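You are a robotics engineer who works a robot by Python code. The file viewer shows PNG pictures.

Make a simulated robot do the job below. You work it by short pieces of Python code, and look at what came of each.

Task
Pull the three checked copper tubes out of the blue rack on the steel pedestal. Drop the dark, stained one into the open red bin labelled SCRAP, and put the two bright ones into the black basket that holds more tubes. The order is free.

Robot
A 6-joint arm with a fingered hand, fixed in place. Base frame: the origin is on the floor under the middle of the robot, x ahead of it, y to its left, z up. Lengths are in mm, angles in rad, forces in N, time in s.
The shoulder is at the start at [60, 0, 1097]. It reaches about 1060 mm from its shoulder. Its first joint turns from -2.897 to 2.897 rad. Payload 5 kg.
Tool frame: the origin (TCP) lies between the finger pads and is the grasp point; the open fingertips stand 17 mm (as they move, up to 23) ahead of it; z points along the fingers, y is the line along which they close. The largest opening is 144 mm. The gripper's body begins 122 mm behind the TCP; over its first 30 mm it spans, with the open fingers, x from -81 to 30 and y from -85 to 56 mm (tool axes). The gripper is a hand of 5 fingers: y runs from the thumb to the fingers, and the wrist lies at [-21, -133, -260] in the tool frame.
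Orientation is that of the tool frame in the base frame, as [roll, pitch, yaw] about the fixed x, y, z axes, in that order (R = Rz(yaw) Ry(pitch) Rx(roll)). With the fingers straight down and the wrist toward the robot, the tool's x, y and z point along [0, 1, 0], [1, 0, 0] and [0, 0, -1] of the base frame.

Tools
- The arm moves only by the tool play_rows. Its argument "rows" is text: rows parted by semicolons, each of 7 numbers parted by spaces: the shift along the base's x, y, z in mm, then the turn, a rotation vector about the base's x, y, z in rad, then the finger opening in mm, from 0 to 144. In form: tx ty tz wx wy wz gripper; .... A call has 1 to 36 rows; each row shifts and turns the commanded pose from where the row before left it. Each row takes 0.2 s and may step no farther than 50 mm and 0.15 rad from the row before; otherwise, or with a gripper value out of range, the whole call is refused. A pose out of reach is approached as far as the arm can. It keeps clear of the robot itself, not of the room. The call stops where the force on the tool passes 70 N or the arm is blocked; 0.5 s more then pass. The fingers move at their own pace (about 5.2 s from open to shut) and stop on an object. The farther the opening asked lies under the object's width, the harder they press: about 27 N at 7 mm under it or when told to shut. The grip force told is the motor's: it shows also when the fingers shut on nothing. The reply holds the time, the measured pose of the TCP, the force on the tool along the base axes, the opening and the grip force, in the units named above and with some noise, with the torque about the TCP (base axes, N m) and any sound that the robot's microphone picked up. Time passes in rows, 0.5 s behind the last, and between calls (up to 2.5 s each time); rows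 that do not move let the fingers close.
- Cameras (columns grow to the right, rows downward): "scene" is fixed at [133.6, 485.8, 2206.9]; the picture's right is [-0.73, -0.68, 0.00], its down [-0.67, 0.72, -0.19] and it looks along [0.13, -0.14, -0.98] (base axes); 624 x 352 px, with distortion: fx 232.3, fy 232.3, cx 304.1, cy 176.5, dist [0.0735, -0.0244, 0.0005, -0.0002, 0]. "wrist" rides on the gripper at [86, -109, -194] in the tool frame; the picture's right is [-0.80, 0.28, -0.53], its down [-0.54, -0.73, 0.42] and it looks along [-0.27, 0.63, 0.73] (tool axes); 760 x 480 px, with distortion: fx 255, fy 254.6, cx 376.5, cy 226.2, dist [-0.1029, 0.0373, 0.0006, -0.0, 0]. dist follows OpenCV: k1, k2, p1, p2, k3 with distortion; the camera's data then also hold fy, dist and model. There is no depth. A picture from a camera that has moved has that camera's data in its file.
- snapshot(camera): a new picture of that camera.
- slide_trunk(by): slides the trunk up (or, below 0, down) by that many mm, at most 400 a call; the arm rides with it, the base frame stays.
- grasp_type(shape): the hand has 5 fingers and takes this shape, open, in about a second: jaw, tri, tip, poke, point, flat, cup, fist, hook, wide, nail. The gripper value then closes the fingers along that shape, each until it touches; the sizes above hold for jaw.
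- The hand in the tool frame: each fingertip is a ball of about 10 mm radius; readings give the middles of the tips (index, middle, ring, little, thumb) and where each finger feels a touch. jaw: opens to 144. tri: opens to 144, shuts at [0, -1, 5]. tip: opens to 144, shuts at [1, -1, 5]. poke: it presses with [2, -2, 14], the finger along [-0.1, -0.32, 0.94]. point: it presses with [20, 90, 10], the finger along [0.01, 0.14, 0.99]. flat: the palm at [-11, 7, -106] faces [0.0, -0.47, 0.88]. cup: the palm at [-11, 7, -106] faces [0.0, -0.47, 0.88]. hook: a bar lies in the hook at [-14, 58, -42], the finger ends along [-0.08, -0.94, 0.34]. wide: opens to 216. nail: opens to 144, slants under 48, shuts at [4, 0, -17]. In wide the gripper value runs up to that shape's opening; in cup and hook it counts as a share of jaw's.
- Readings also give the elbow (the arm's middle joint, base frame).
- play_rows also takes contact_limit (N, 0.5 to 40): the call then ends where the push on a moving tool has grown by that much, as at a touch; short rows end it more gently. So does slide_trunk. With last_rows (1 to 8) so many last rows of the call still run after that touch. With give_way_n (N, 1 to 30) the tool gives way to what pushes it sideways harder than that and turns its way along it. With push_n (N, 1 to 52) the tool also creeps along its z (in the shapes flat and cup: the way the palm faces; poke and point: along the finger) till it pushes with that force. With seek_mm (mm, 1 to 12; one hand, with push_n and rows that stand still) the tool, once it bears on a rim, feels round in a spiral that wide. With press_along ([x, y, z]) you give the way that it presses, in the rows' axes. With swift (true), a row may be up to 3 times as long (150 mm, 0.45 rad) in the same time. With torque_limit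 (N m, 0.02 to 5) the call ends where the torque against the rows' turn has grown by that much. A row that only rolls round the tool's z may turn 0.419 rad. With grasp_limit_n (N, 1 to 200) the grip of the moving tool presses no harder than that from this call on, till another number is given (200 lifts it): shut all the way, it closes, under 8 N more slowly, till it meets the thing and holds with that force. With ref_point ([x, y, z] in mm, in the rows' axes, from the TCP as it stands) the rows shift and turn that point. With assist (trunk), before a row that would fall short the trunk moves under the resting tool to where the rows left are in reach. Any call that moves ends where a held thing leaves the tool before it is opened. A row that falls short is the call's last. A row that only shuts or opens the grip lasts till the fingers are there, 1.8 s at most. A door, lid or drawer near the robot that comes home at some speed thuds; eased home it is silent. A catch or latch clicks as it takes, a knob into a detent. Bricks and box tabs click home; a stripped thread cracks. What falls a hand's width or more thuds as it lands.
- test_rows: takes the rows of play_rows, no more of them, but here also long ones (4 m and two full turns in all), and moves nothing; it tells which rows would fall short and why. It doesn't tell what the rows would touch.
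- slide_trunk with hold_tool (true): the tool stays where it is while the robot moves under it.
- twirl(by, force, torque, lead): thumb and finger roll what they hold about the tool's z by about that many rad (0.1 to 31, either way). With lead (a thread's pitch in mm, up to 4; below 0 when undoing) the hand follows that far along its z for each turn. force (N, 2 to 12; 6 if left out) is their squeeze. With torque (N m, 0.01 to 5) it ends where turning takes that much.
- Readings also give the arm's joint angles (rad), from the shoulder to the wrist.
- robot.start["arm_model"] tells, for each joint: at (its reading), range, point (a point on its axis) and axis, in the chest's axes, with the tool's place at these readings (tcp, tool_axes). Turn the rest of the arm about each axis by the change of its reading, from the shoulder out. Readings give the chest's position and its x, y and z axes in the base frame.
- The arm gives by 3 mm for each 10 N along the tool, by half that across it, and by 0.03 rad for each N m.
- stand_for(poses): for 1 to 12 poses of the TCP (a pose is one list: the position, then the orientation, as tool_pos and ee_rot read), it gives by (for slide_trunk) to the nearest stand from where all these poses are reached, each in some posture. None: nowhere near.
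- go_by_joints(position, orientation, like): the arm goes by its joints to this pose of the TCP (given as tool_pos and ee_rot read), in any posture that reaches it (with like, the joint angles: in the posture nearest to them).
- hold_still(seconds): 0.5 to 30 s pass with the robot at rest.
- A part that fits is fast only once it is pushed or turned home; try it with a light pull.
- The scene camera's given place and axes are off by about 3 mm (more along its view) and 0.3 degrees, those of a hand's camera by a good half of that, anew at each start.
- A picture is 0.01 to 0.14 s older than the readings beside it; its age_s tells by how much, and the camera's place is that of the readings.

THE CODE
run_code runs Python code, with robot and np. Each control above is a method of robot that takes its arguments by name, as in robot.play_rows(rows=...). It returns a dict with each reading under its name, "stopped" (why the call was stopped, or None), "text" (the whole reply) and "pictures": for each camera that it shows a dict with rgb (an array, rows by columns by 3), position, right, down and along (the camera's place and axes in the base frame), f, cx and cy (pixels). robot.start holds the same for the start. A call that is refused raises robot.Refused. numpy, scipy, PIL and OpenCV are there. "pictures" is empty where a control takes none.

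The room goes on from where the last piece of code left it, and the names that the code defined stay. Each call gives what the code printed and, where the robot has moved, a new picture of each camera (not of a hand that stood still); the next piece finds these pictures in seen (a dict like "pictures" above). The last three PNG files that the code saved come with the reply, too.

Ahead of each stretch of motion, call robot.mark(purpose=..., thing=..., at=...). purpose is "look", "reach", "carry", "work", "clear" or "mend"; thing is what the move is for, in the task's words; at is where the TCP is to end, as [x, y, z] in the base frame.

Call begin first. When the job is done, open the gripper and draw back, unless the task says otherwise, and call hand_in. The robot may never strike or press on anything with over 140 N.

Request:
begin()

```text
The code runs in /workdir/runs/start0.
t: 0.0
tool_pos: [460.8, -7.7, 1415.5]
ee_rot: [-3.141, 0.0, 1.572]
force: [-0.5, 0.7, 0.8]
moment: [0.01, 0.03, 0.0]
finger_gap: 143.8
finger_force: 0.0
shape: jaw
fingertips: [[9.3, 80.8, 5.7], [-16.0, 81.9, 6.1], [-38.6, 82.7, -0.1], [-60.9, 79.7, -25.5], [-0.3, -82.7, 3.4]]
joint angles: [0.108, -0.318, 0.0, 1.391, -0.457, 1.714, -0.62]
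elbow: [-12.3, 10.2, 1442.9]
trunk travel left (down, up): [-506.0, 84.0]
chest position: [0.9, -0.0, 1096.5]
chest axes: [[1.0, 0.0004, -0.0002], [-0.0004, 1.0, -0.0004], [0.0002, 0.0004, 1.0]]
at 0 s; pictures: scene, wrist
```

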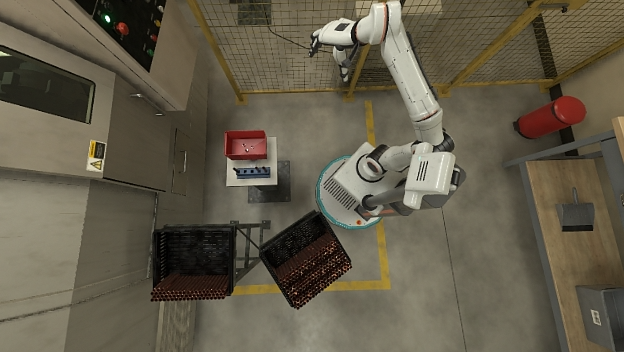

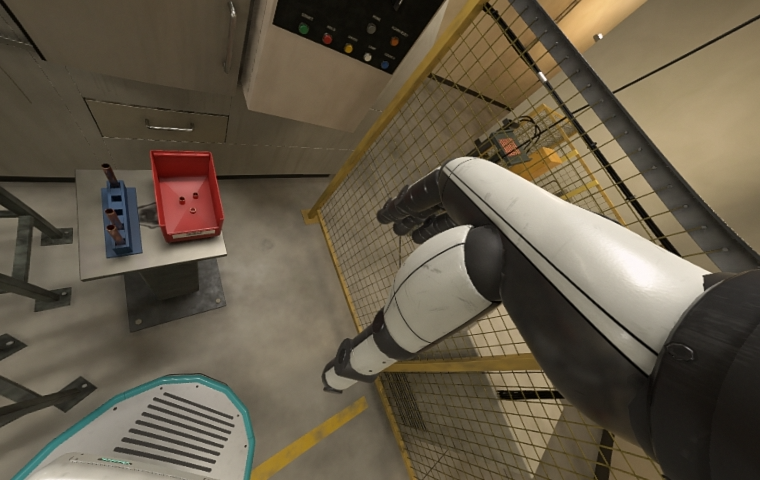

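```python
import numpy as np, cv2
from PIL import Image
s=robot.start
print({k:v for k,v in s.items() if k not in('pictures','text')})
for c,p in s['pictures'].items():
    print(c,{k:v for k,v in p.items() if k!='rgb'},p['rgb'].shape)
def crop(p,box,sc,name):
    im=Image.fromarray(np.asarray(p['rgb']).astype(np.uint8)).crop(box)
    im=im.resize((im.width*sc,im.height*sc),Image.BICUBIC); im.save(name)
crop(s['pictures']['scene'],(200,110,310,215),9,'a.png')
crop(s['pictures']['wrist'],(60,130,250,300),6,'b.png')
crop(s['pictures']['scene'],(140,190,370,320),5,'c.png')
```

```text
{'stopped': None, 't': 0.0, 'tool_pos': [460.8, -7.7, 1415.5], 'ee_rot': [-3.141, 0.0, 1.572], 'force': [-0.5, 0.7, 0.8], 'moment': [0.01, 0.03, 0.0], 'finger_gap': 143.8, 'finger_force': 0.0, 'shape': 'jaw', 'fingertips': [[9.3, 80.8, 5.7], [-16.0, 81.9, 6.1], [-38.6, 82.7, -0.1], [-60.9, 79.7, -25.5], [-0.3, -82.7, 3.4]], 'joint angles': [0.108, -0.318, 0.0, 1.391, -0.457, 1.714, -0.62], 'elbow': [-12.3, 10.2, 1442.9], 'trunk travel left (down, up)': [-506.0, 84.0], 'chest position': [0.9, -0.0, 1096.5], 'chest axes': [[1.0, 0.0004, -0.0002], [-0.0004, 1.0, -0.0004], [0.0002, 0.0004, 1.0]], 'arm_model': {'at': [0.10873, -0.31852, 0.0, 1.39085, -0.45693, 1.71322, -0.62029], 'range': [[-2.86234, 2.86234], [-1.46608, 2.05949], [0.0, 0.0], [0.03491, 2.56563], [-2.86234, 2.86234], [-2.86234, 2.86234], [-3.00197, 3.00197]], 'point': [[59.8, -0.4, -171.4], [59.8, -0.4, 0.3], [26.7, 3.1, 101.0], [-13.4, 7.4, 348.4], [82.6, -3.1, 445.6], [326.2, -29.8, 579.0], [368.3, -29.7, 523.1]], 'axis': [[0.0002, 0.0004, -1.0], [0.1086, 0.9941, 0.0004], [0.0, 0.0, 0.0], [0.1086, 0.9941, 0.0004], [0.8731, -0.0956, 0.4782], [0.7027, 0.705, -0.096], [0.602, 0.0007, -0.7985]], 'slides': [False, False, False, False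, False, False, False], 'tcp': [459.5, -8.3, 318.8], 'tool_axes': [[-0.0004, 1.0, 0.0005], [1.0, 0.0005, 0.0002], [0.0002, 0.0005, -1.0]]}}
scene {'position': array([ 133.6,  485.8, 2206.9]), 'right': array([-0.7298, -0.6836,  0.    ]), 'down': array([-0.6713,  0.7167, -0.1891]), 'along': array([ 0.1292, -0.138 , -0.982 ]), 'f': 232.3, 'cx': 304.1, 'cy': 176.5, 'fy': 232.3, 'dist': array([ 0.0735, -0.0244,  0.0005, -0.0002,  0.    ]), 'model': 'radial', 'age_s': 0.093} (352, 624, 3)
wrist {'position': array([ 351.1,   79.1, 1609.2]), 'right': array([ 0.2846, -0.7955,  0.5348]), 'down': array([-0.7255, -0.5435, -0.4222]), 'along': array([ 0.6266, -0.2678, -0.7319]), 'f': 255.0, 'cx': 376.5, 'cy': 226.2, 'fy': 254.6, 'dist': array([-0.1029,  0.0373,  0.0006, -0.    ,  0.    ]), 'model': 'radial', 'age_s': 0.043} (480, 760, 3)
at 0 s; pictures: a.png, b.png, c.png
```

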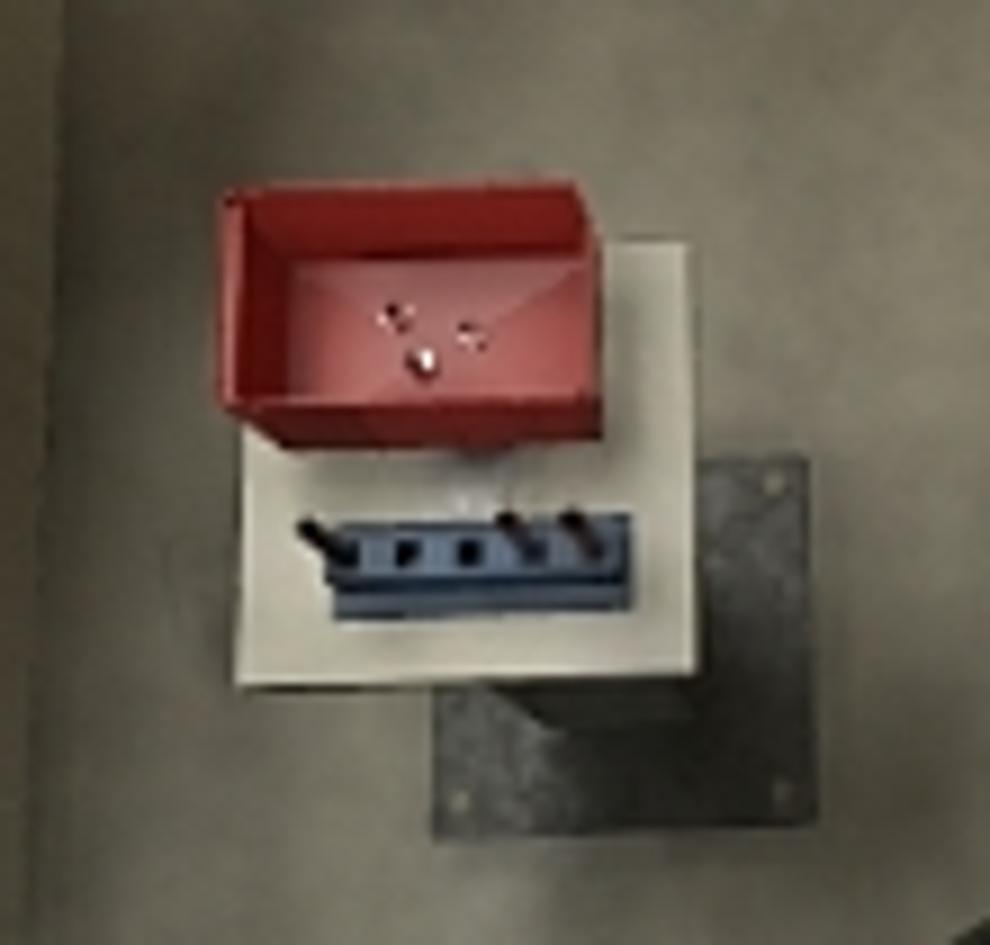

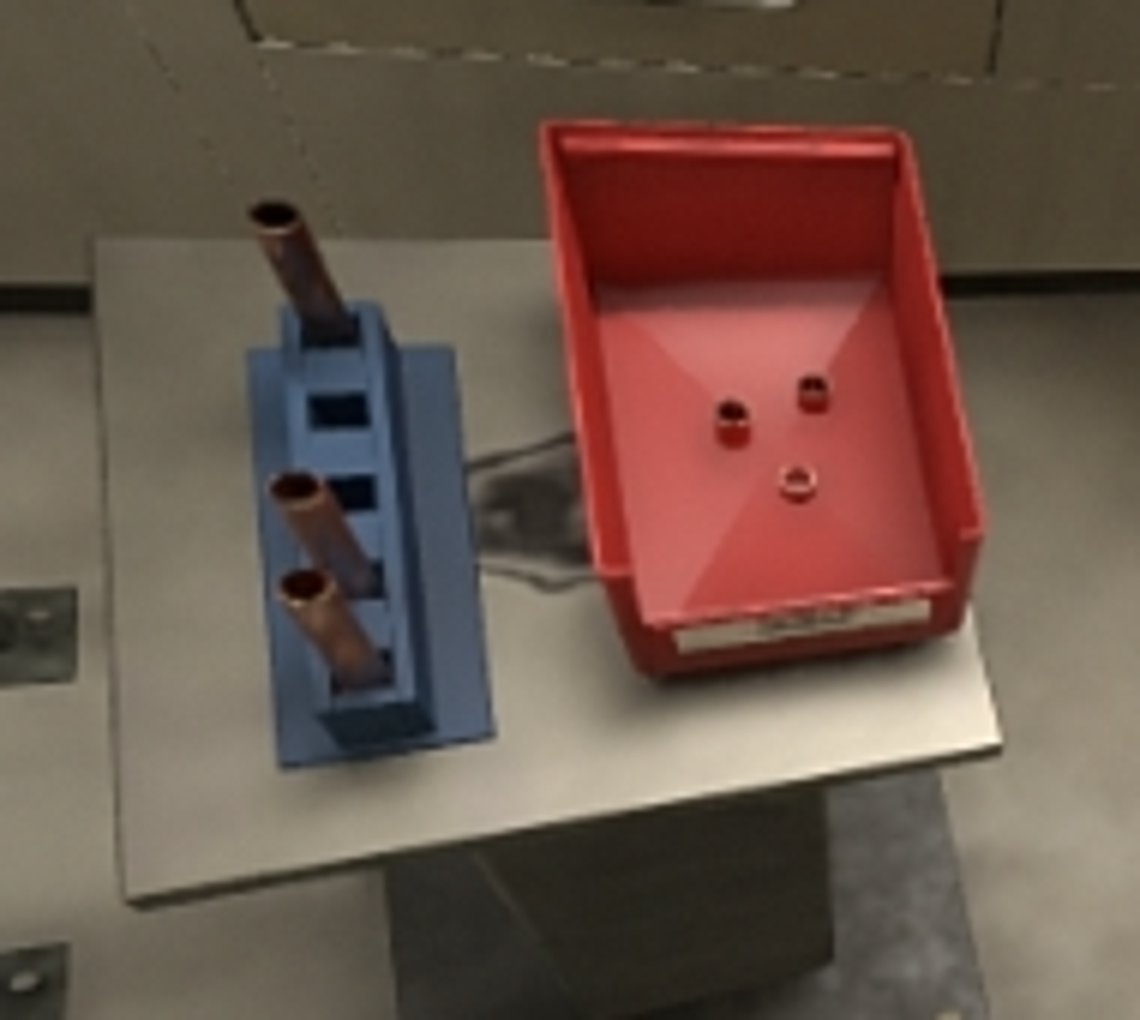

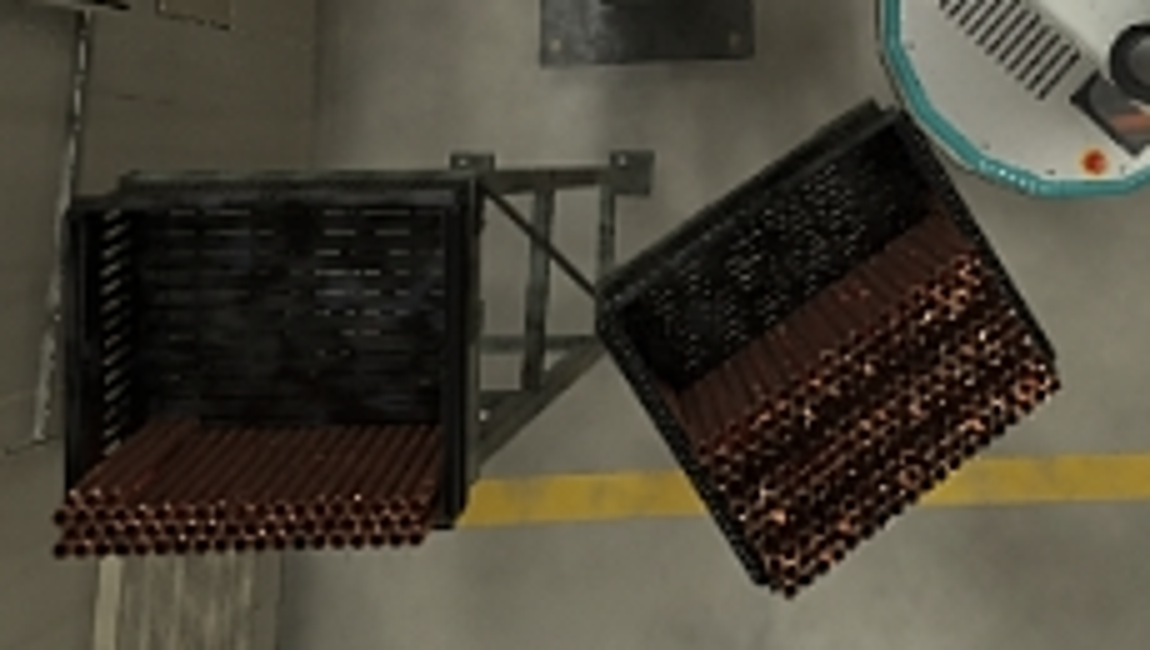

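```python
from scipy.spatial.transform import Rotation as Rot
np.set_printoptions(precision=3,suppress=True,linewidth=150)
def K(p): return np.array([[p['f'],0,p['cx']],[0,p.get('fy',p['f']),p['cy']],[0,0,1.]])
def RC(p): return np.array([p['right'],p['down'],p['along']],float).T
def ray(p,uv):
    n=cv2.undistortPointsIter(np.array([[uv]],float),K(p),np.array(p['dist'],float),None,None,(3,100,1e-9))[0,0]
    d=RC(p)@np.array([n[0],n[1],1]); return np.array(p['position'],float),d/np.linalg.norm(d)
def proj(p,X):
    X=np.atleast_2d(np.array(X,float)); c=(X-p['position'])@RC(p)
    return cv2.projectPoints(c,np.zeros(3),np.zeros(3),K(p),np.array(p['dist'],float))[0][:,0]
def atz(p,uv,z):
    o,d=ray(p,uv); return o+d*(z-o[2])/d[2]
def tri(obs):
    A=np.zeros((3,3));b=np.zeros(3);rs=[ray(p,uv) for p,uv in obs]
    for o,d in rs:
        M=np.eye(3)-np.outer(d,d);A+=M;b+=M@o
    X=np.linalg.solve(A,b)
    return X,np.array([np.linalg.norm(np.cross(X-o,d)) for o,d in rs])
def un(box,sc,xy): return (box[0]+(xy[0]+.5)/sc-.5,box[1]+(xy[1]+.5)/sc-.5)
S0=s['pictures']['scene'];W0=s['pictures']['wrist']
pts={'far':((308,528),(275,215)),'mid':((508,521),(296,487)),'near':((571,520),(305,585)),
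'ped_nl':((695,672),(127,900)),'ped_nr':((690,243),(1001,745)),'ped_fl':((236,685),(95,238)),
'hole2':((407,553),(339,410)),'hole3':((469,551),(348,492)),
'bin_fl':((224,405),(545,124)),'bin_fr':((224,192),(905,132)),'bin_nr':((578,184),(978,532)),'bin_nl':((578,400),(603,572)),
'ring1':((422,360),(732,412)),'ring2':((394,315),(813,386)),'ring3':((472,336),(797,481)),
'plate_nl':((634,609),(279,767)),'plate_fl':((335,618),(248,350)),'plate_nr':((632,514),(494,735))}
for k,(a,b) in pts.items():
    print(k,*tri([(S0,un((200,110),9,a)),(W0,un((60,130),6,b))]))
# average a few stills
def avg(cam,n=8):
    ps=[robot.snapshot(camera=cam)['pictures'][cam] for i in range(n)]
    p=dict(ps[-1]);p['rgb']=np.mean([q['rgb'] for q in ps],0);return p
SA=avg('scene');WA=avg('wrist')
def crop(p,box,sc,name,g=1.0):
    a=(255*(np.asarray(p['rgb'],float)/255)**g).clip(0,255)
    im=Image.fromarray(a.astype(np.uint8)).crop(box)
    im=im.resize((im.width*sc,im.height*sc),Image.LANCZOS); im.save(name); return im
crop(SA,(245,200,365,320),9,'a.png',0.55)
crop(SA,(0,0,624,352),3,'b.png',0.7)
crop(WA,(85,150,160,265),9,'c.png',0.8)
```

```text
far [640.887 543.293 877.094] [0.514 0.514]
mid [549.66  451.938 877.918] [1.027 1.027]
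near [520.928 423.299 874.03 ] [1.64 1.64]
ped_nl [418.543 434.342 729.774] [3.052 3.052]
ped_nr [652.346 205.043 718.175] [1.074 1.074]
ped_fl [647.908 662.156 734.764] [1.898 1.898]
hole2 [611.564 513.035 789.652] [1.159 1.159]
hole3 [581.998 482.982 788.946] [1.005 1.005]
bin_fl [745.969 523.508 866.896] [0.658 0.658]
bin_fr [856.22  421.02  862.231] [0.901 0.901]
bin_nr [686.451 254.366 863.289] [0.588 0.588]
bin_nl [583.618 361.041 854.61 ] [0.463 0.463]
ring1 [713.063 408.008 770.172] [0.579 0.579]
ring2 [758.738 397.114 751.622] [0.025 0.025]
ring3 [709.894 369.213 744.621] [0.371 0.371]
plate_nl [480.953 432.428 742.065] [1.593 1.593]
plate_fl [630.091 581.154 744.72 ] [0.821 0.821]
plate_nr [531.716 383.903 738.933] [1.559 1.559]
at 0 s; pictures: a.png, b.png, c.png
```

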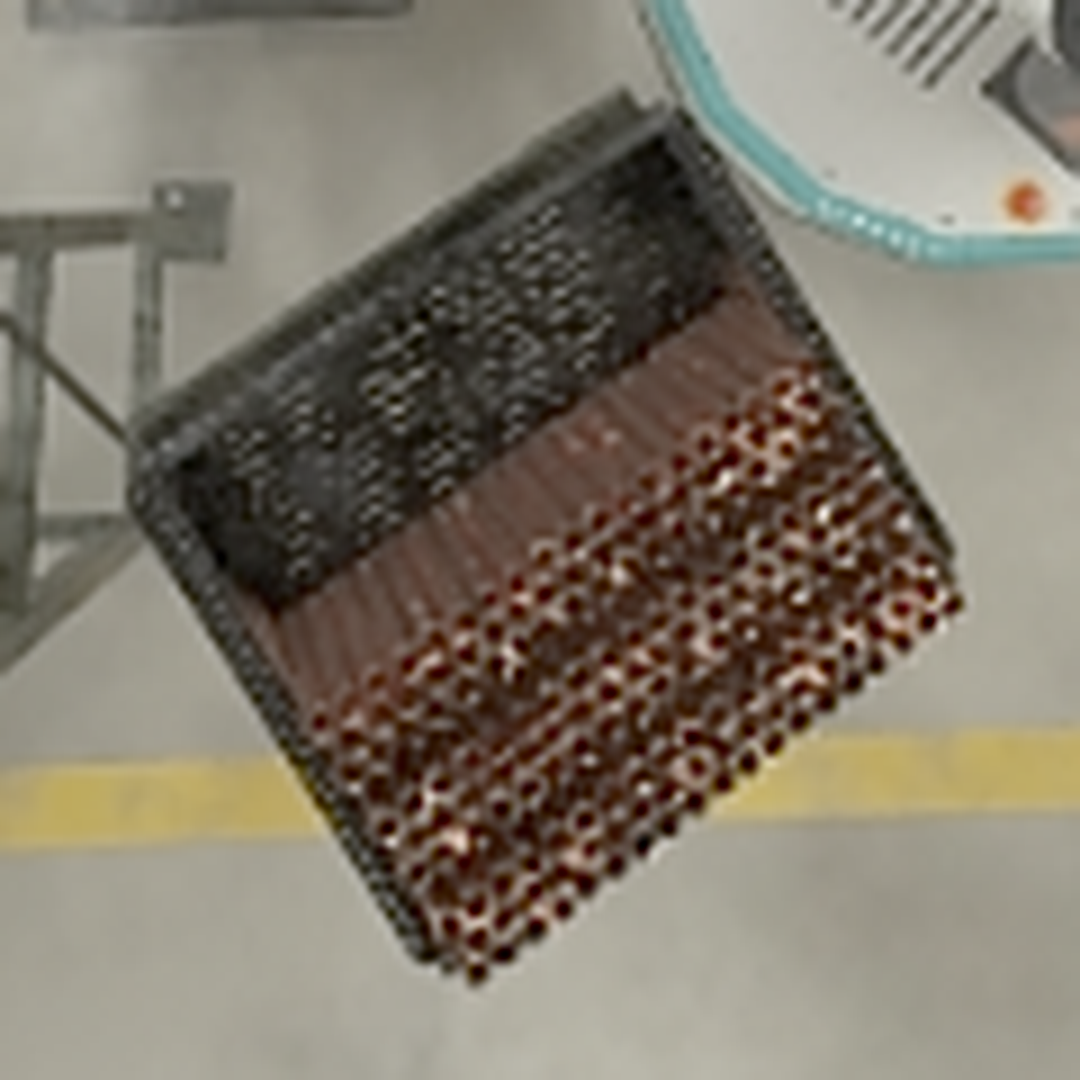

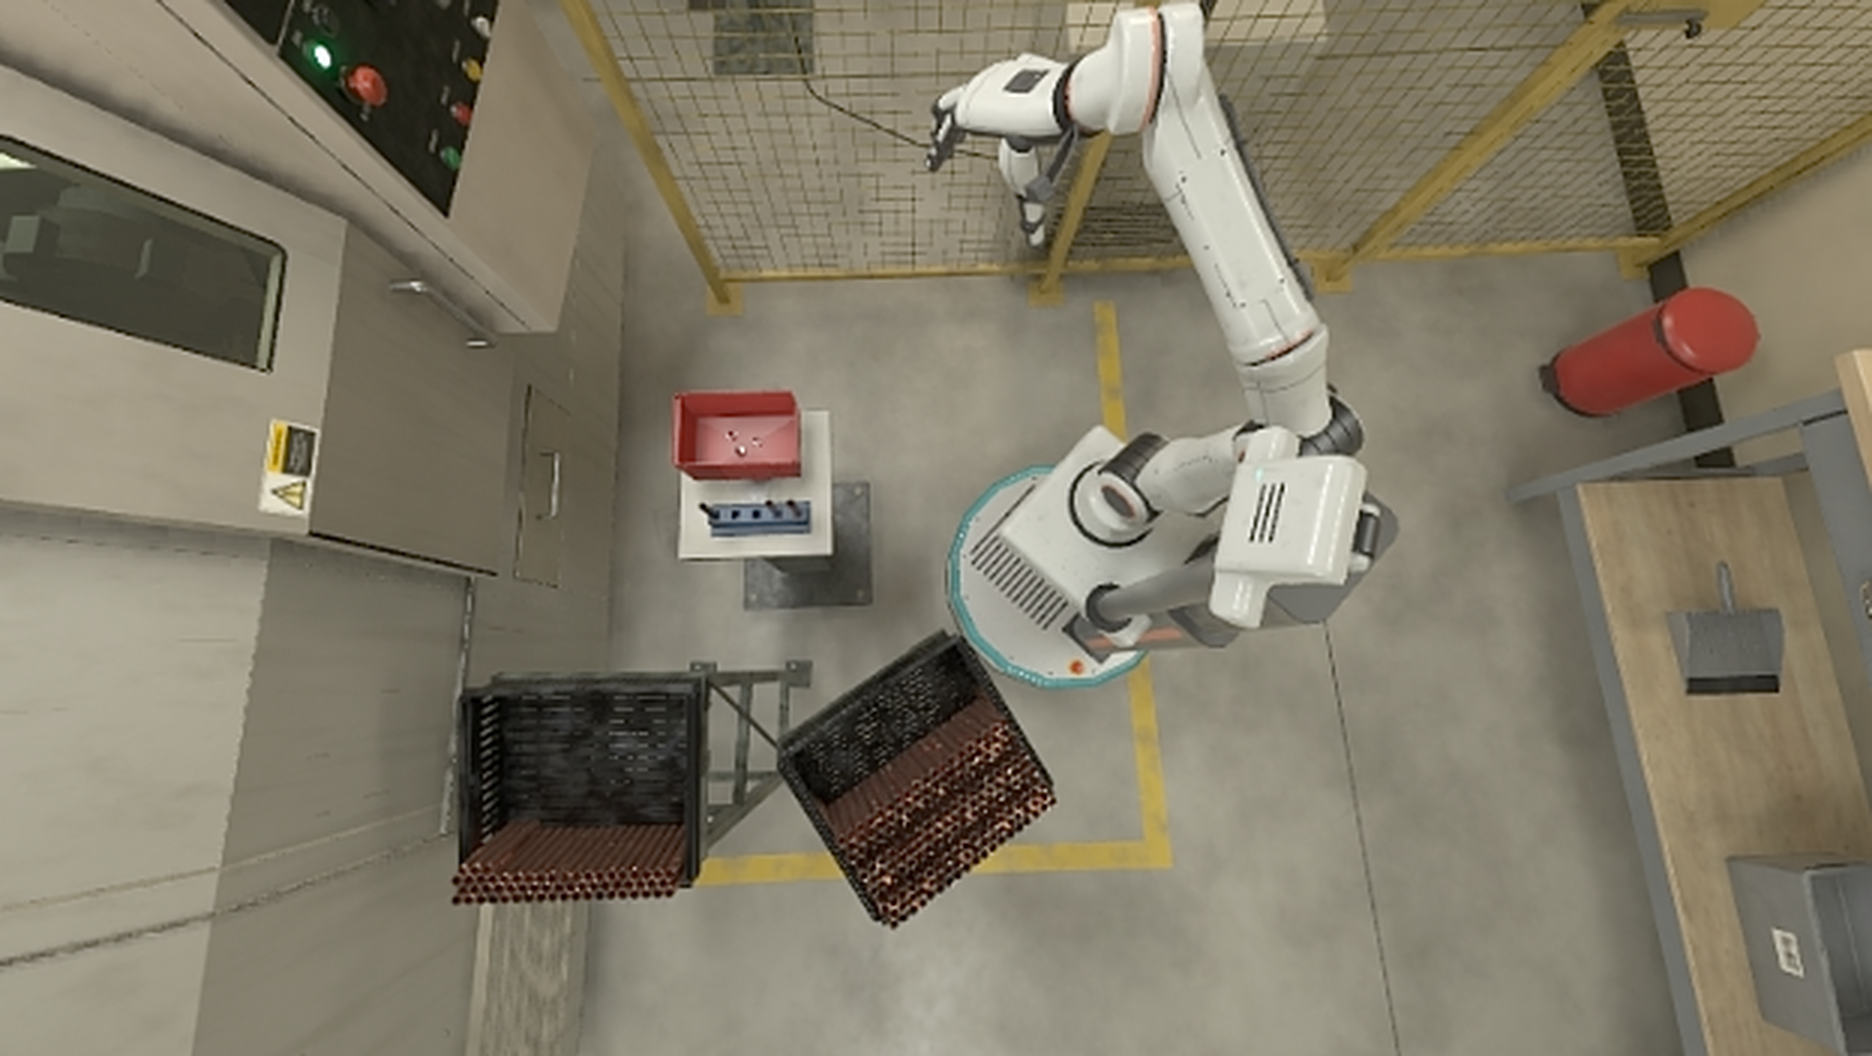

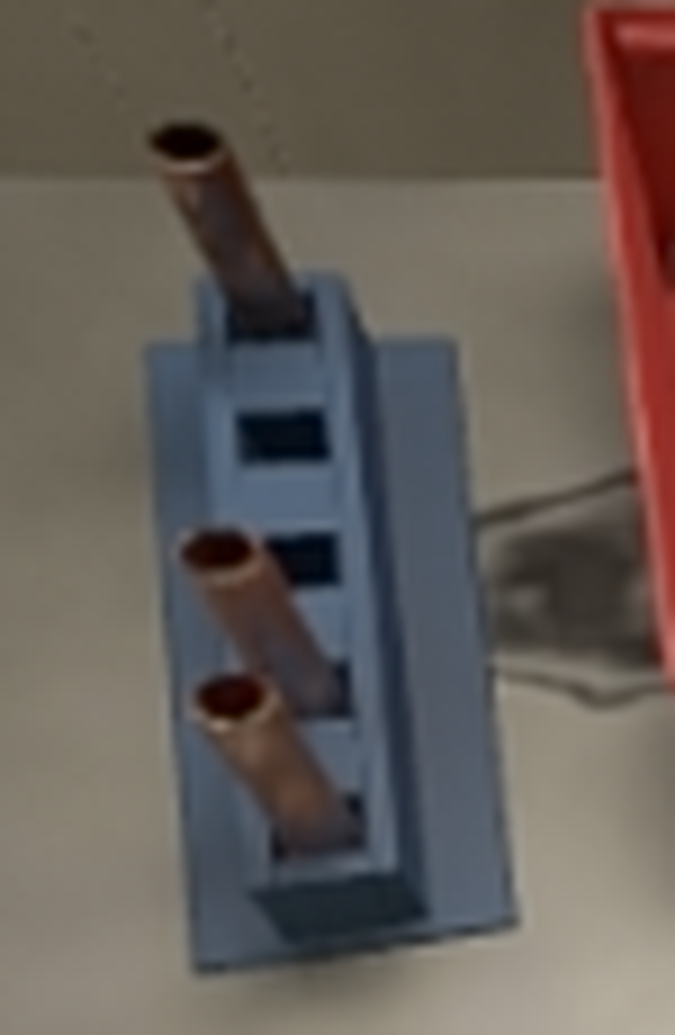

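```python
print('panel corner',*tri([(S0,un((0,0),3,(556,332))),(W0,(248,110))]))
print('green',*tri([(S0,un((0,0),3,(452,157))),(W0,(303,29))]))
from scipy.spatial.transform import Slerp
from scipy.interpolate import CubicSpline, PchipInterpolator
def Rdown(deg):
    a=np.radians(deg);y=np.array([np.cos(a),np.sin(a),0]);z=np.array([0,0,-1.]);return Rot.from_matrix(np.array([np.cross(y,z),y,z]).T)
def pose(r): return np.array(r['tool_pos'],float),Rot.from_euler('xyz',r['ee_rot'])
def plan(P0,R0,ctrl,R1,g,vmax=45,wmax=0.13,nmin=3,rot_span=(0,1)):
    # Bezier path through control points, eased in and out
    from math import comb
    C=np.array([P0]+list(ctrl),float);m=len(C)-1;u=np.linspace(0,1,400)
    B=sum(comb(m,i)*(u**i*(1-u)**(m-i))[:,None]*C[i] for i in range(m+1))
    L=np.r_[0,np.cumsum(np.linalg.norm(np.diff(B,axis=0),axis=1))];Ln=L/L[-1] if L[-1]>1e-6 else u
    w=(R1*R0.inv()).as_rotvec()
    for n in range(nmin,73):
        t=np.linspace(0,1,n+1);tt=np.linspace(0,1,500);v=np.minimum(1,np.minimum(tt,1-tt)/0.3);v=np.sin(v*np.pi/2)
        sc=np.cumsum(v);sc=(sc-sc[0])/(sc[-1]-sc[0]);ss=np.interp(t,tt,sc)
        P=np.array([np.interp(ss,Ln,B[:,k]) for k in range(3)]).T
        q=np.clip((ss-rot_span[0])/(rot_span[1]-rot_span[0]),0,1)
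        dP=np.diff(P,axis=0);dW=np.diff(q)[:,None]*w
        if np.linalg.norm(dP,axis=1).max()<=vmax and np.linalg.norm(dW,axis=1).max()<=wmax:break
    return [list(a)+list(b)+[g] for a,b in zip(dP,dW)]
def txt(rows): return '; '.join(' '.join('%.4f'%x for x in r) for r in rows)
def show(r):
    print(r['text'])
P,R=pose(s)
rows=plan(P,R,[(600,420,1300),(641,543,1100),(641,543,945)],Rdown(65),50)
print(len(rows));print(robot.test_rows(rows=txt(rows+[[0,0,-95,0,0,0,50]]))['text'])
for pos,a in [((641,543,850),65),((641,543,1020),65),((550,452,850),135),((550,452,1020),135),((521,423,850),135),((760,430,900),45),((250,620,850),77)]:
    print(pos,robot.stand_for(poses=[list(pos)+list(Rdown(a).as_euler('xyz'))])['text'])
for z in (800,900,1000):
    print(z,[atz(S0,un((245,200),9,c),z).round() for c in [(130,480),(680,105),(955,560),(425,965),(318,720),(800,372)]])
```

```text
panel corner [1176.028  492.529  792.025] [2.548 2.548]
green [1216.079  401.838 1191.051] [1.115 1.115]
23
every row is in reach
fingertips at the last pose, as now bent (base frame): [[666.0, 620.0, 845.0], [689.0, 611.0, 844.0], [710.0, 602.0, 850.0], [729.0, 590.0, 876.0], [605.0, 468.0, 847.0]]
(641, 543, 850) by: 0.0
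(641, 543, 1020) by: 0.0
(550, 452, 850) by: 0.0
(550, 452, 1020) by: 0.0
(521, 423, 850) by: 0.0
(760, 430, 900) by: 0.0
(250, 620, 850) by: 0.0
800 [array([202., 791., 800.]), array([104., 377., 800.]), array([-213.,  468.,  800.]), array([-128.,  863.,  800.]), array([ 15., 810., 800.]), array([-67., 450., 800.])]
900 [array([197., 770., 900.]), array([106., 385., 900.]), array([-188.,  469.,  900.]), array([-109.,  836.,  900.]), array([ 24., 787., 900.]), array([-52., 452., 900.])]
1000 [array([ 193.,  748., 1000.]), array([ 108.,  392., 1000.]), array([-164.,  470., 1000.]), array([ -91.,  809., 1000.]), array([  32.,  764., 1000.]), array([ -38.,  455., 1000.])]
at 0 s; pictures: scene, wrist
```

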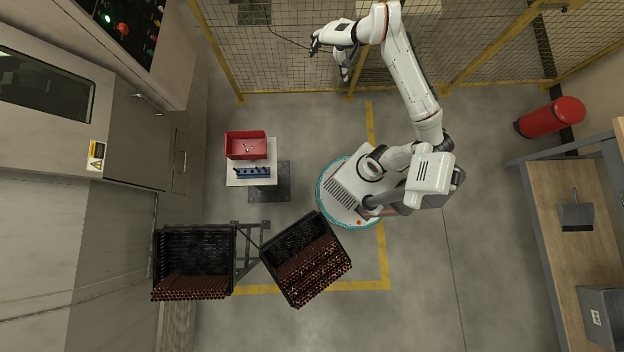

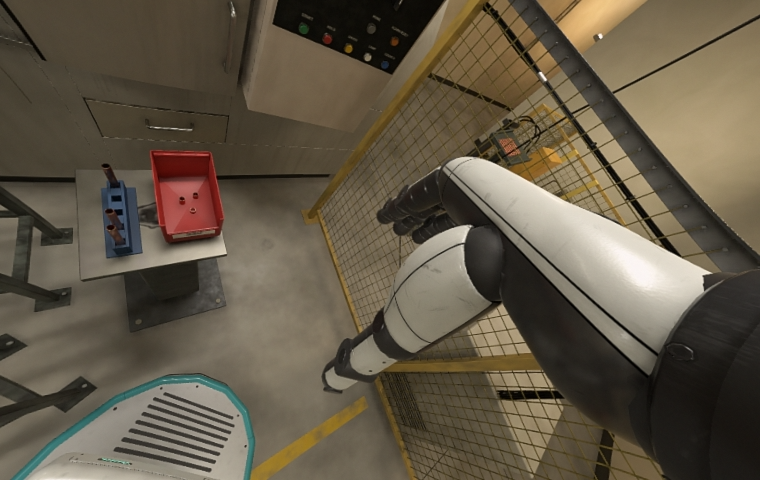

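```python
robot.mark(purpose='reach',thing='dark, stained copper tube',at=[641,543,850])
r=robot.grasp_type(shape='tri');show(r)
P,R=pose(r)
rows=plan(P,R,[(600,420,1300),(641,543,1100),(641,543,935)],Rdown(70),56)
r=robot.play_rows(rows=txt(rows));show(r)
W1=avg('wrist',4);S1=avg('scene',4)
crop(W1,(200,130,500,400),4,'a.png',0.8)
print(proj(W1,[(641,543,877),(550,452,877),(521,423,877)]))
```

```text
t: 0.9
tool_pos: [459.5, -6.7, 1414.4]
ee_rot: [-3.141, 0.002, 1.572]
force: [0.2, 0.4, -0.5]
moment: [0.0, -0.01, -0.01]
finger_gap: 143.5
finger_force: 0.1
shape: tri
fingertips: [[12.8, 81.6, 5.2], [-12.7, 81.6, 5.8], [-37.3, -11.4, -75.8], [-52.3, -14.5, -81.0], [-0.3, -82.7, 3.4]]
joint angles: [0.108, -0.319, 0.0, 1.393, -0.459, 1.712, -0.62]
elbow: [-14.0, 9.4, 1443.6]
trunk travel left (down, up): [-506.0, 84.0]
chest position: [0.8, -0.0, 1096.5]
chest axes: [[1.0, -0.0001, -0.0001], [0.0001, 1.0, -0.0004], [0.0001, 0.0004, 1.0]]
t: 6.5
tool_pos: [641.3, 543.3, 935.8]
ee_rot: [-3.138, -0.003, 2.793]
force: [-0.7, -0.2, 0.3]
moment: [0.0, 0.01, -0.02]
finger_gap: 55.7
finger_force: 0.0
shape: tri
fingertips: [[11.9, 37.5, 5.0], [-12.0, 38.7, 5.6], [-33.8, -10.4, -77.9], [-51.9, -11.1, -86.9], [-0.4, -38.9, 4.2]]
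joint angles: [-0.634, 0.843, 0.0, 1.079, 0.302, 0.853, -1.119]
elbow: [293.4, 173.8, 1303.4]
joints allow a turn about the tool's z of: [1.745, -0.524]
trunk travel left (down, up): [-506.0, 84.0]
chest position: [0.3, 2.4, 1097.0]
chest axes: [[1.0, 0.0, -0.0013], [0.0, 1.0, -0.0018], [0.0013, 0.0018, 1.0]]
[[342.327 292.993]
 [232.65  388.412]
 [174.395 439.725]]
at 7 s; pictures: scene, wrist, a.png
```

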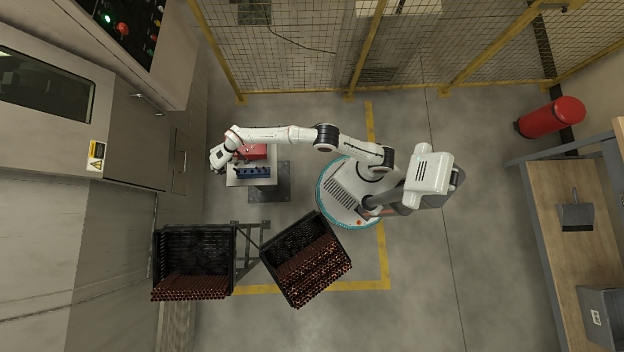

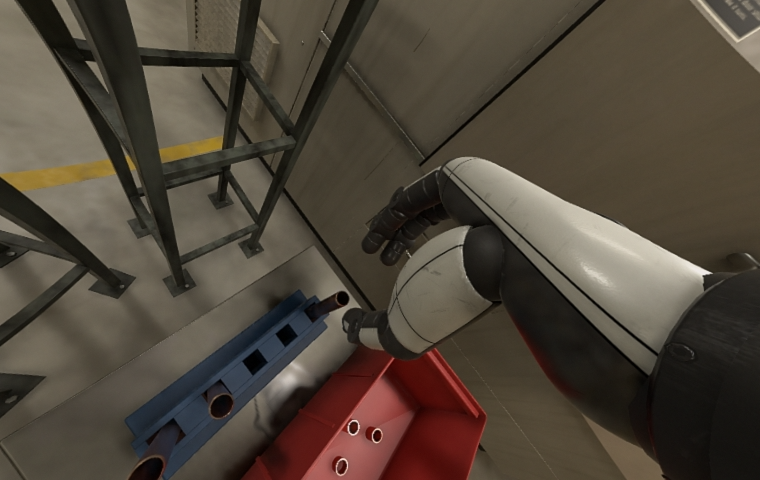

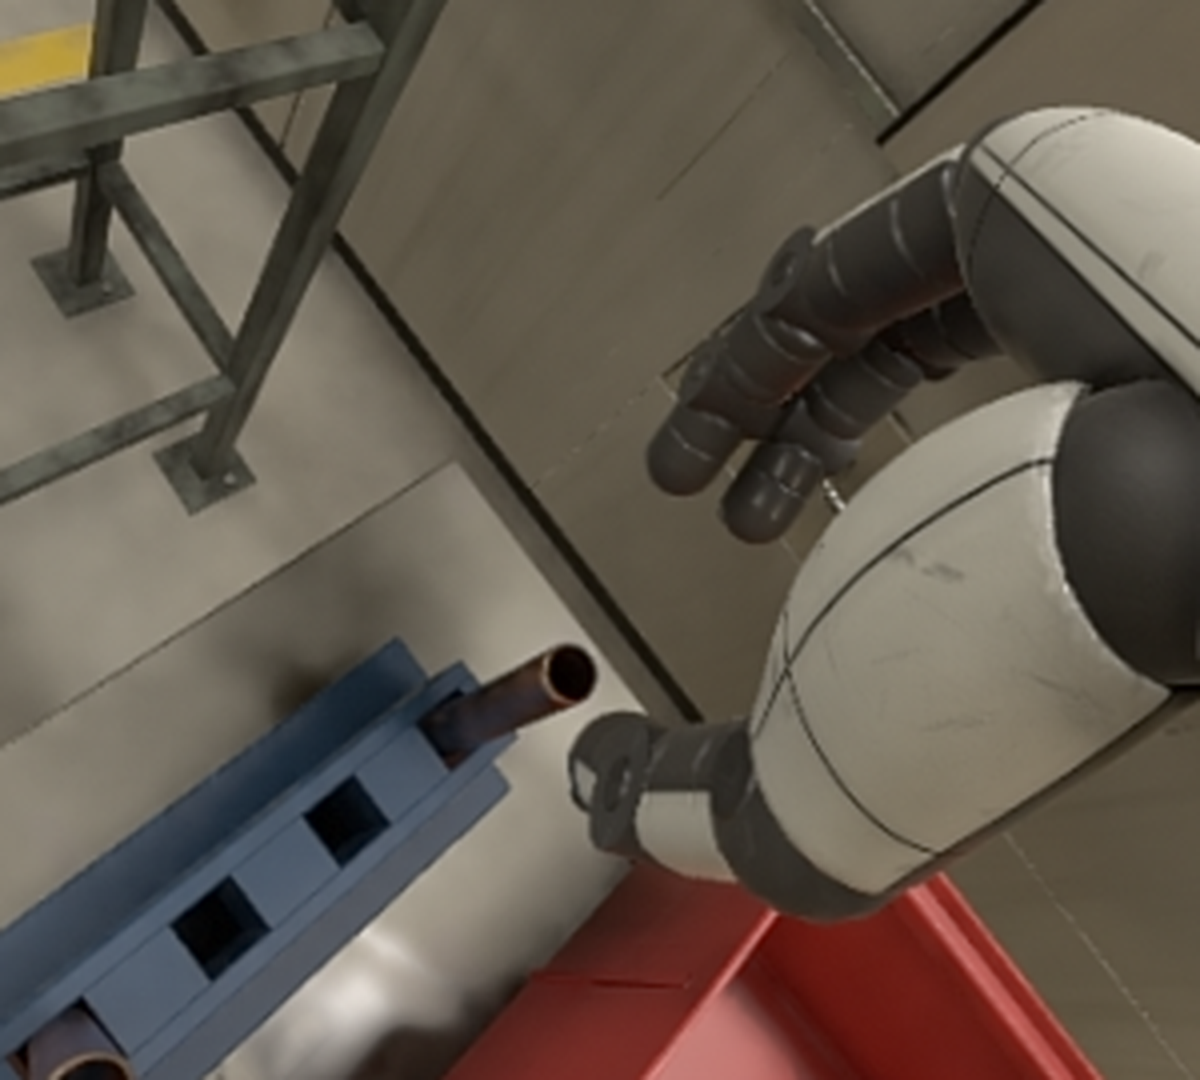

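```python
print({k:v for k,v in W1.items() if k!='rgb'})
crop(W1,(110,270,370,480),5,'a.png',0.65)
crop(W1,(0,0,400,310),3,'b.png',0.7)
crop(SA,(140,205,280,315),8,'c.png',0.55)
```

```text
{'position': array([ 524.9,  469. , 1132.2]), 'right': array([ 0.847, -0.005,  0.531]), 'down': array([ 0.26 , -0.869, -0.422]), 'along': array([ 0.464,  0.495, -0.735]), 'f': 255.0, 'cx': 376.5, 'cy': 226.2, 'fy': 254.6, 'dist': array([-0.103,  0.037,  0.001, -0.   ,  0.   ]), 'model': 'radial', 'age_s': 0.038}
at 7 s; pictures: a.png, b.png, c.png
```

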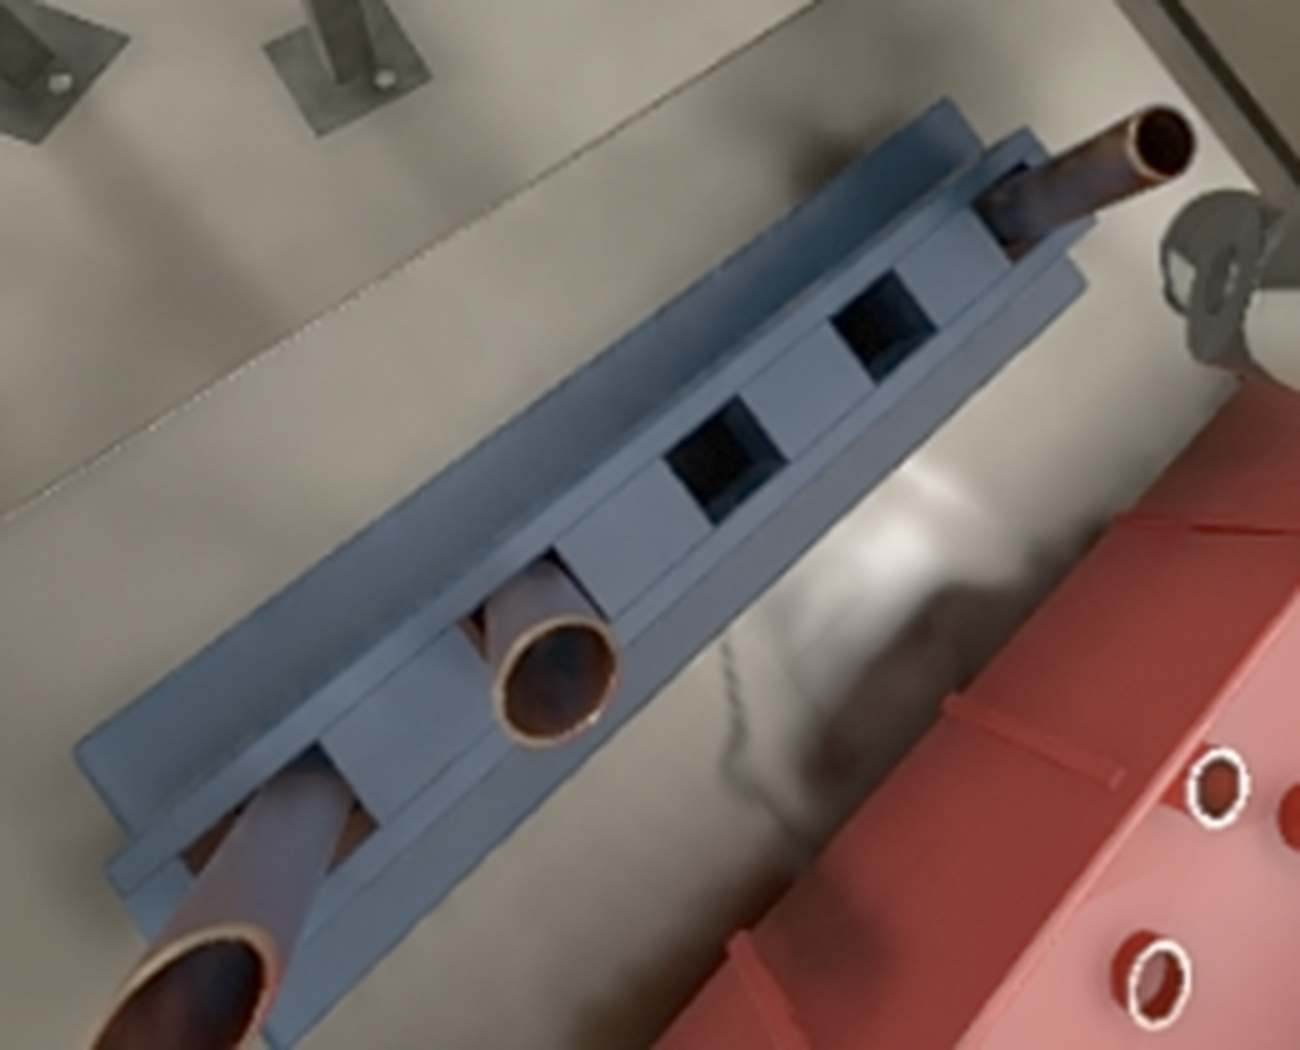

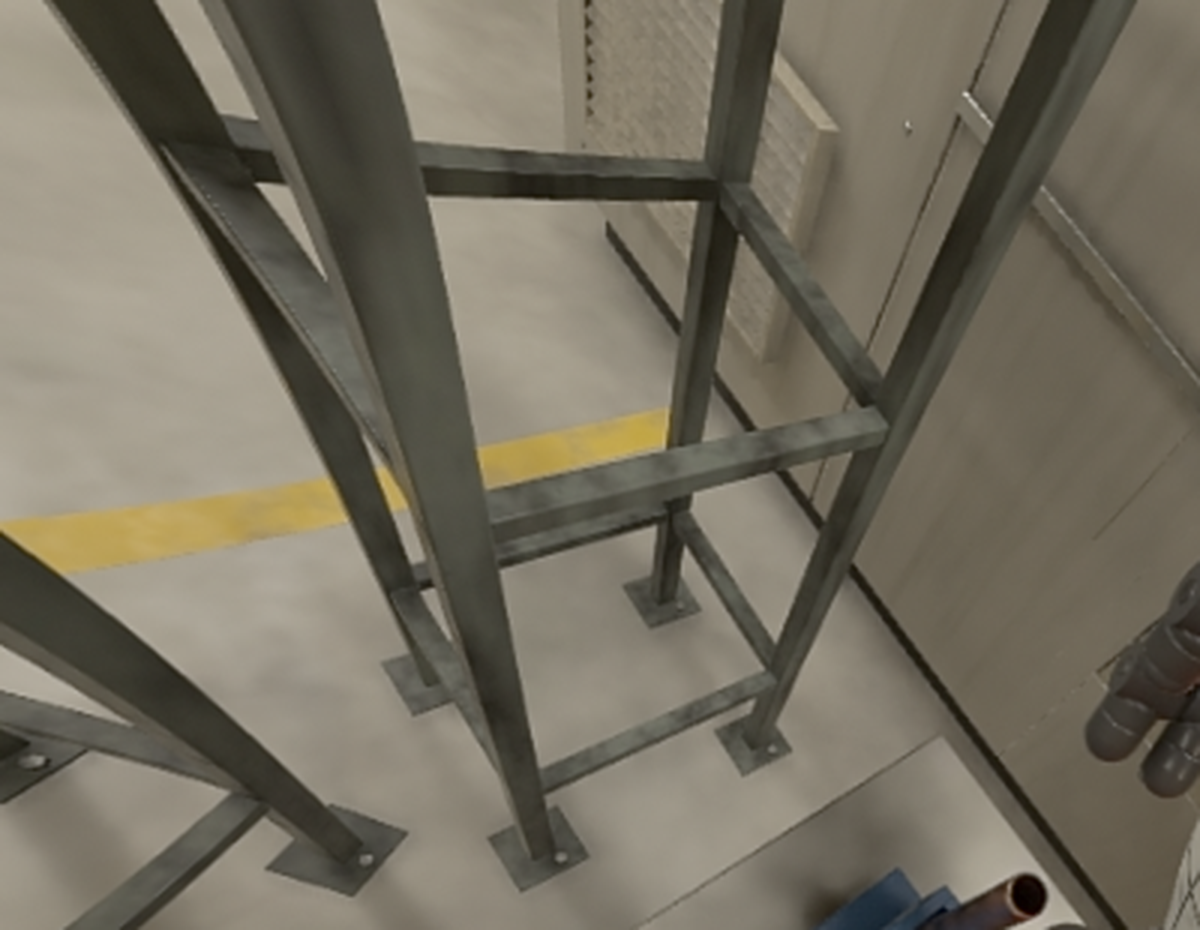

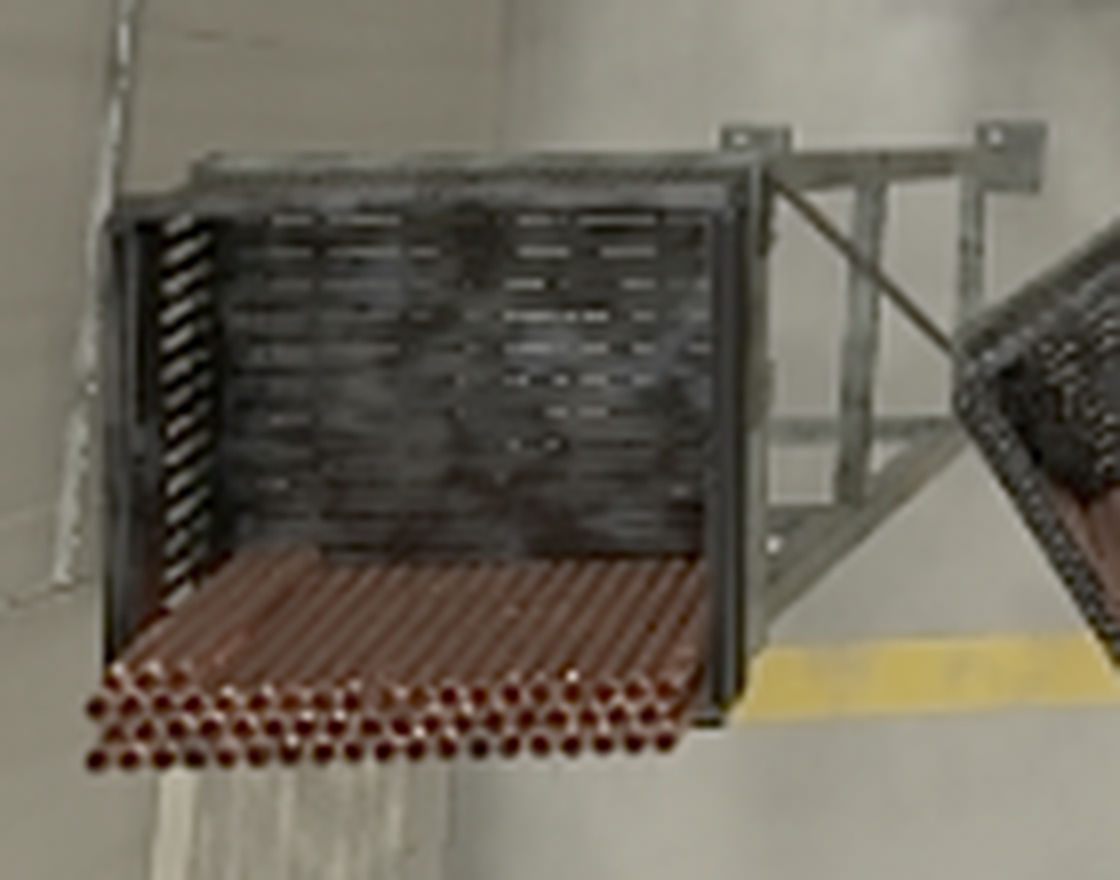

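```python
p1={'far':(1161,143),'mid':(556,680),'near':(178,1012),'hole2':(884,327),'hole3':(726,459),'plate_fl':(946,96),'plate_nl':(73,752),'ring1':(1218,786),'ring3':(1158,983)}
for k,c in p1.items():
    a,b=pts[k]
    print(k,*tri([(S0,un((200,110),9,a)),(W0,un((60,130),6,b)),(W1,un((110,270),5,c))]),*tri([(W0,un((60,130),6,b)),(W1,un((110,270),5,c))]))
for nm,(a,b) in {'bolt1':((995,135),(561,857)),'bolt2':((742,139),(771,749)),'bolt3':((773,543),(681,605))}.items():
    print(nm,atz(SA,un((140,205),8,a),10),atz(W1,un((0,0),3,b),10))
for b in [(540,850),(760,738),(663,595),(425,680),(338,850),(366,860),(35,762)]:print(b,atz(W1,un((0,0),3,b),5))
for b in [(57,236),(52,298),(3,346),(68,393)]:print(b,atz(W0,b,5))
for z in (900,1000,1100,1200,1300):
    print(z,[atz(S0,un((140,205),8,c),z).round() for c in [(765,160),(195,160),(745,180),(108,205),(745,720),(95,760),(665,741)]])
```

```text
far [640.525 540.919 877.86 ] [2.398 1.691 3.84 ] [633.749 532.968 893.035] [0.271 0.271]
mid [544.883 446.605 891.439] [5.959 1.616 4.664] [543.263 442.617 895.975] [0.472 0.472]
near [515.028 417.635 892.741] [7.036 3.169 4.589] [513.658 413.623 894.588] [0.96 0.96]
hole2 [608.191 508.543 796.65 ] [4.878 0.496 5.267] [603.458 502.182 809.752] [0.518 0.518]
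hole3 [577.06  477.677 800.894] [5.794 0.944 5.386] [574.035 472.602 809.992] [1.03 1.03]
plate_fl [629.018 579.504 745.46 ] [2.269 0.912 2.928] [624.507 573.25  758.064] [0.417 0.417]
plate_nl [476.558 426.889 760.9  ] [6.691 2.394 4.671] [475.675 422.833 764.968] [0.362 0.362]
ring1 [707.171 403.75  784.743] [5.106 1.368 3.876] [705.474 400.651 789.005] [0.074 0.074]
ring3 [699.659 363.557 770.381] [7.713 2.821 5.198] [698.117 359.321 774.27 ] [0.129 0.129]
bolt1 [404.432 739.291  10.   ] [401.151 725.065  10.   ]
bolt2 [613.599 938.827  10.   ] [612.511 923.562  10.   ]
bolt3 [ 271.468 1210.659   10.   ] [ 438.598 1116.962   10.   ]
(540, 850) [376.415 730.825   5.   ]
(760, 738) [594.453 938.727   5.   ]
(663, 595) [ 410.586 1128.184    5.   ]
(425, 680) [191.779 916.704   5.   ]
(338, 850) [194.46  700.087   5.   ]
(366, 860) [220.933 692.816   5.   ]
(35, 762) [-29.128 758.989   5.   ]
(57, 236) [588.085 928.663   5.   ]
(52, 298) [376.203 734.699   5.   ]
(3, 346) [212.931 693.308   5.   ]
(68, 393) [129.033 428.959   5.   ]
900 [array([397., 754., 900.]), array([ 676., 1009.,  900.]), array([398., 773., 900.]), array([ 695., 1066.,  900.]), array([ 152., 1000.,  900.]), array([ 435., 1285.,  900.]), array([ 180., 1042.,  900.])]
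1000 [array([ 377.,  734., 1000.]), array([ 634.,  969., 1000.]), array([ 377.,  751., 1000.]), array([ 652., 1022., 1000.]), array([ 150.,  961., 1000.]), array([ 412., 1224., 1000.]), array([ 177., 1000., 1000.])]
1100 [array([ 357.,  713., 1100.]), array([ 593.,  929., 1100.]), array([ 357.,  729., 1100.]), array([ 609.,  977., 1100.]), array([ 149.,  922., 1100.]), array([ 389., 1163., 1100.]), array([ 173.,  957., 1100.])]
1200 [array([ 337.,  693., 1200.]), array([ 551.,  889., 1200.]), array([ 337.,  707., 1200.]), array([ 566.,  933., 1200.]), array([ 148.,  882., 1200.]), array([ 366., 1102., 1200.]), array([ 170.,  915., 1200.])]
1300 [array([ 317.,  672., 1300.]), array([ 510.,  849., 1300.]), array([ 317.,  685., 1300.]), array([ 523.,  889., 1300.]), array([ 146.,  843., 1300.]), array([ 343., 1041., 1300.]), array([ 166.,  872., 1300.])]
at 7 s; pictures: none, as the robot has not moved
```

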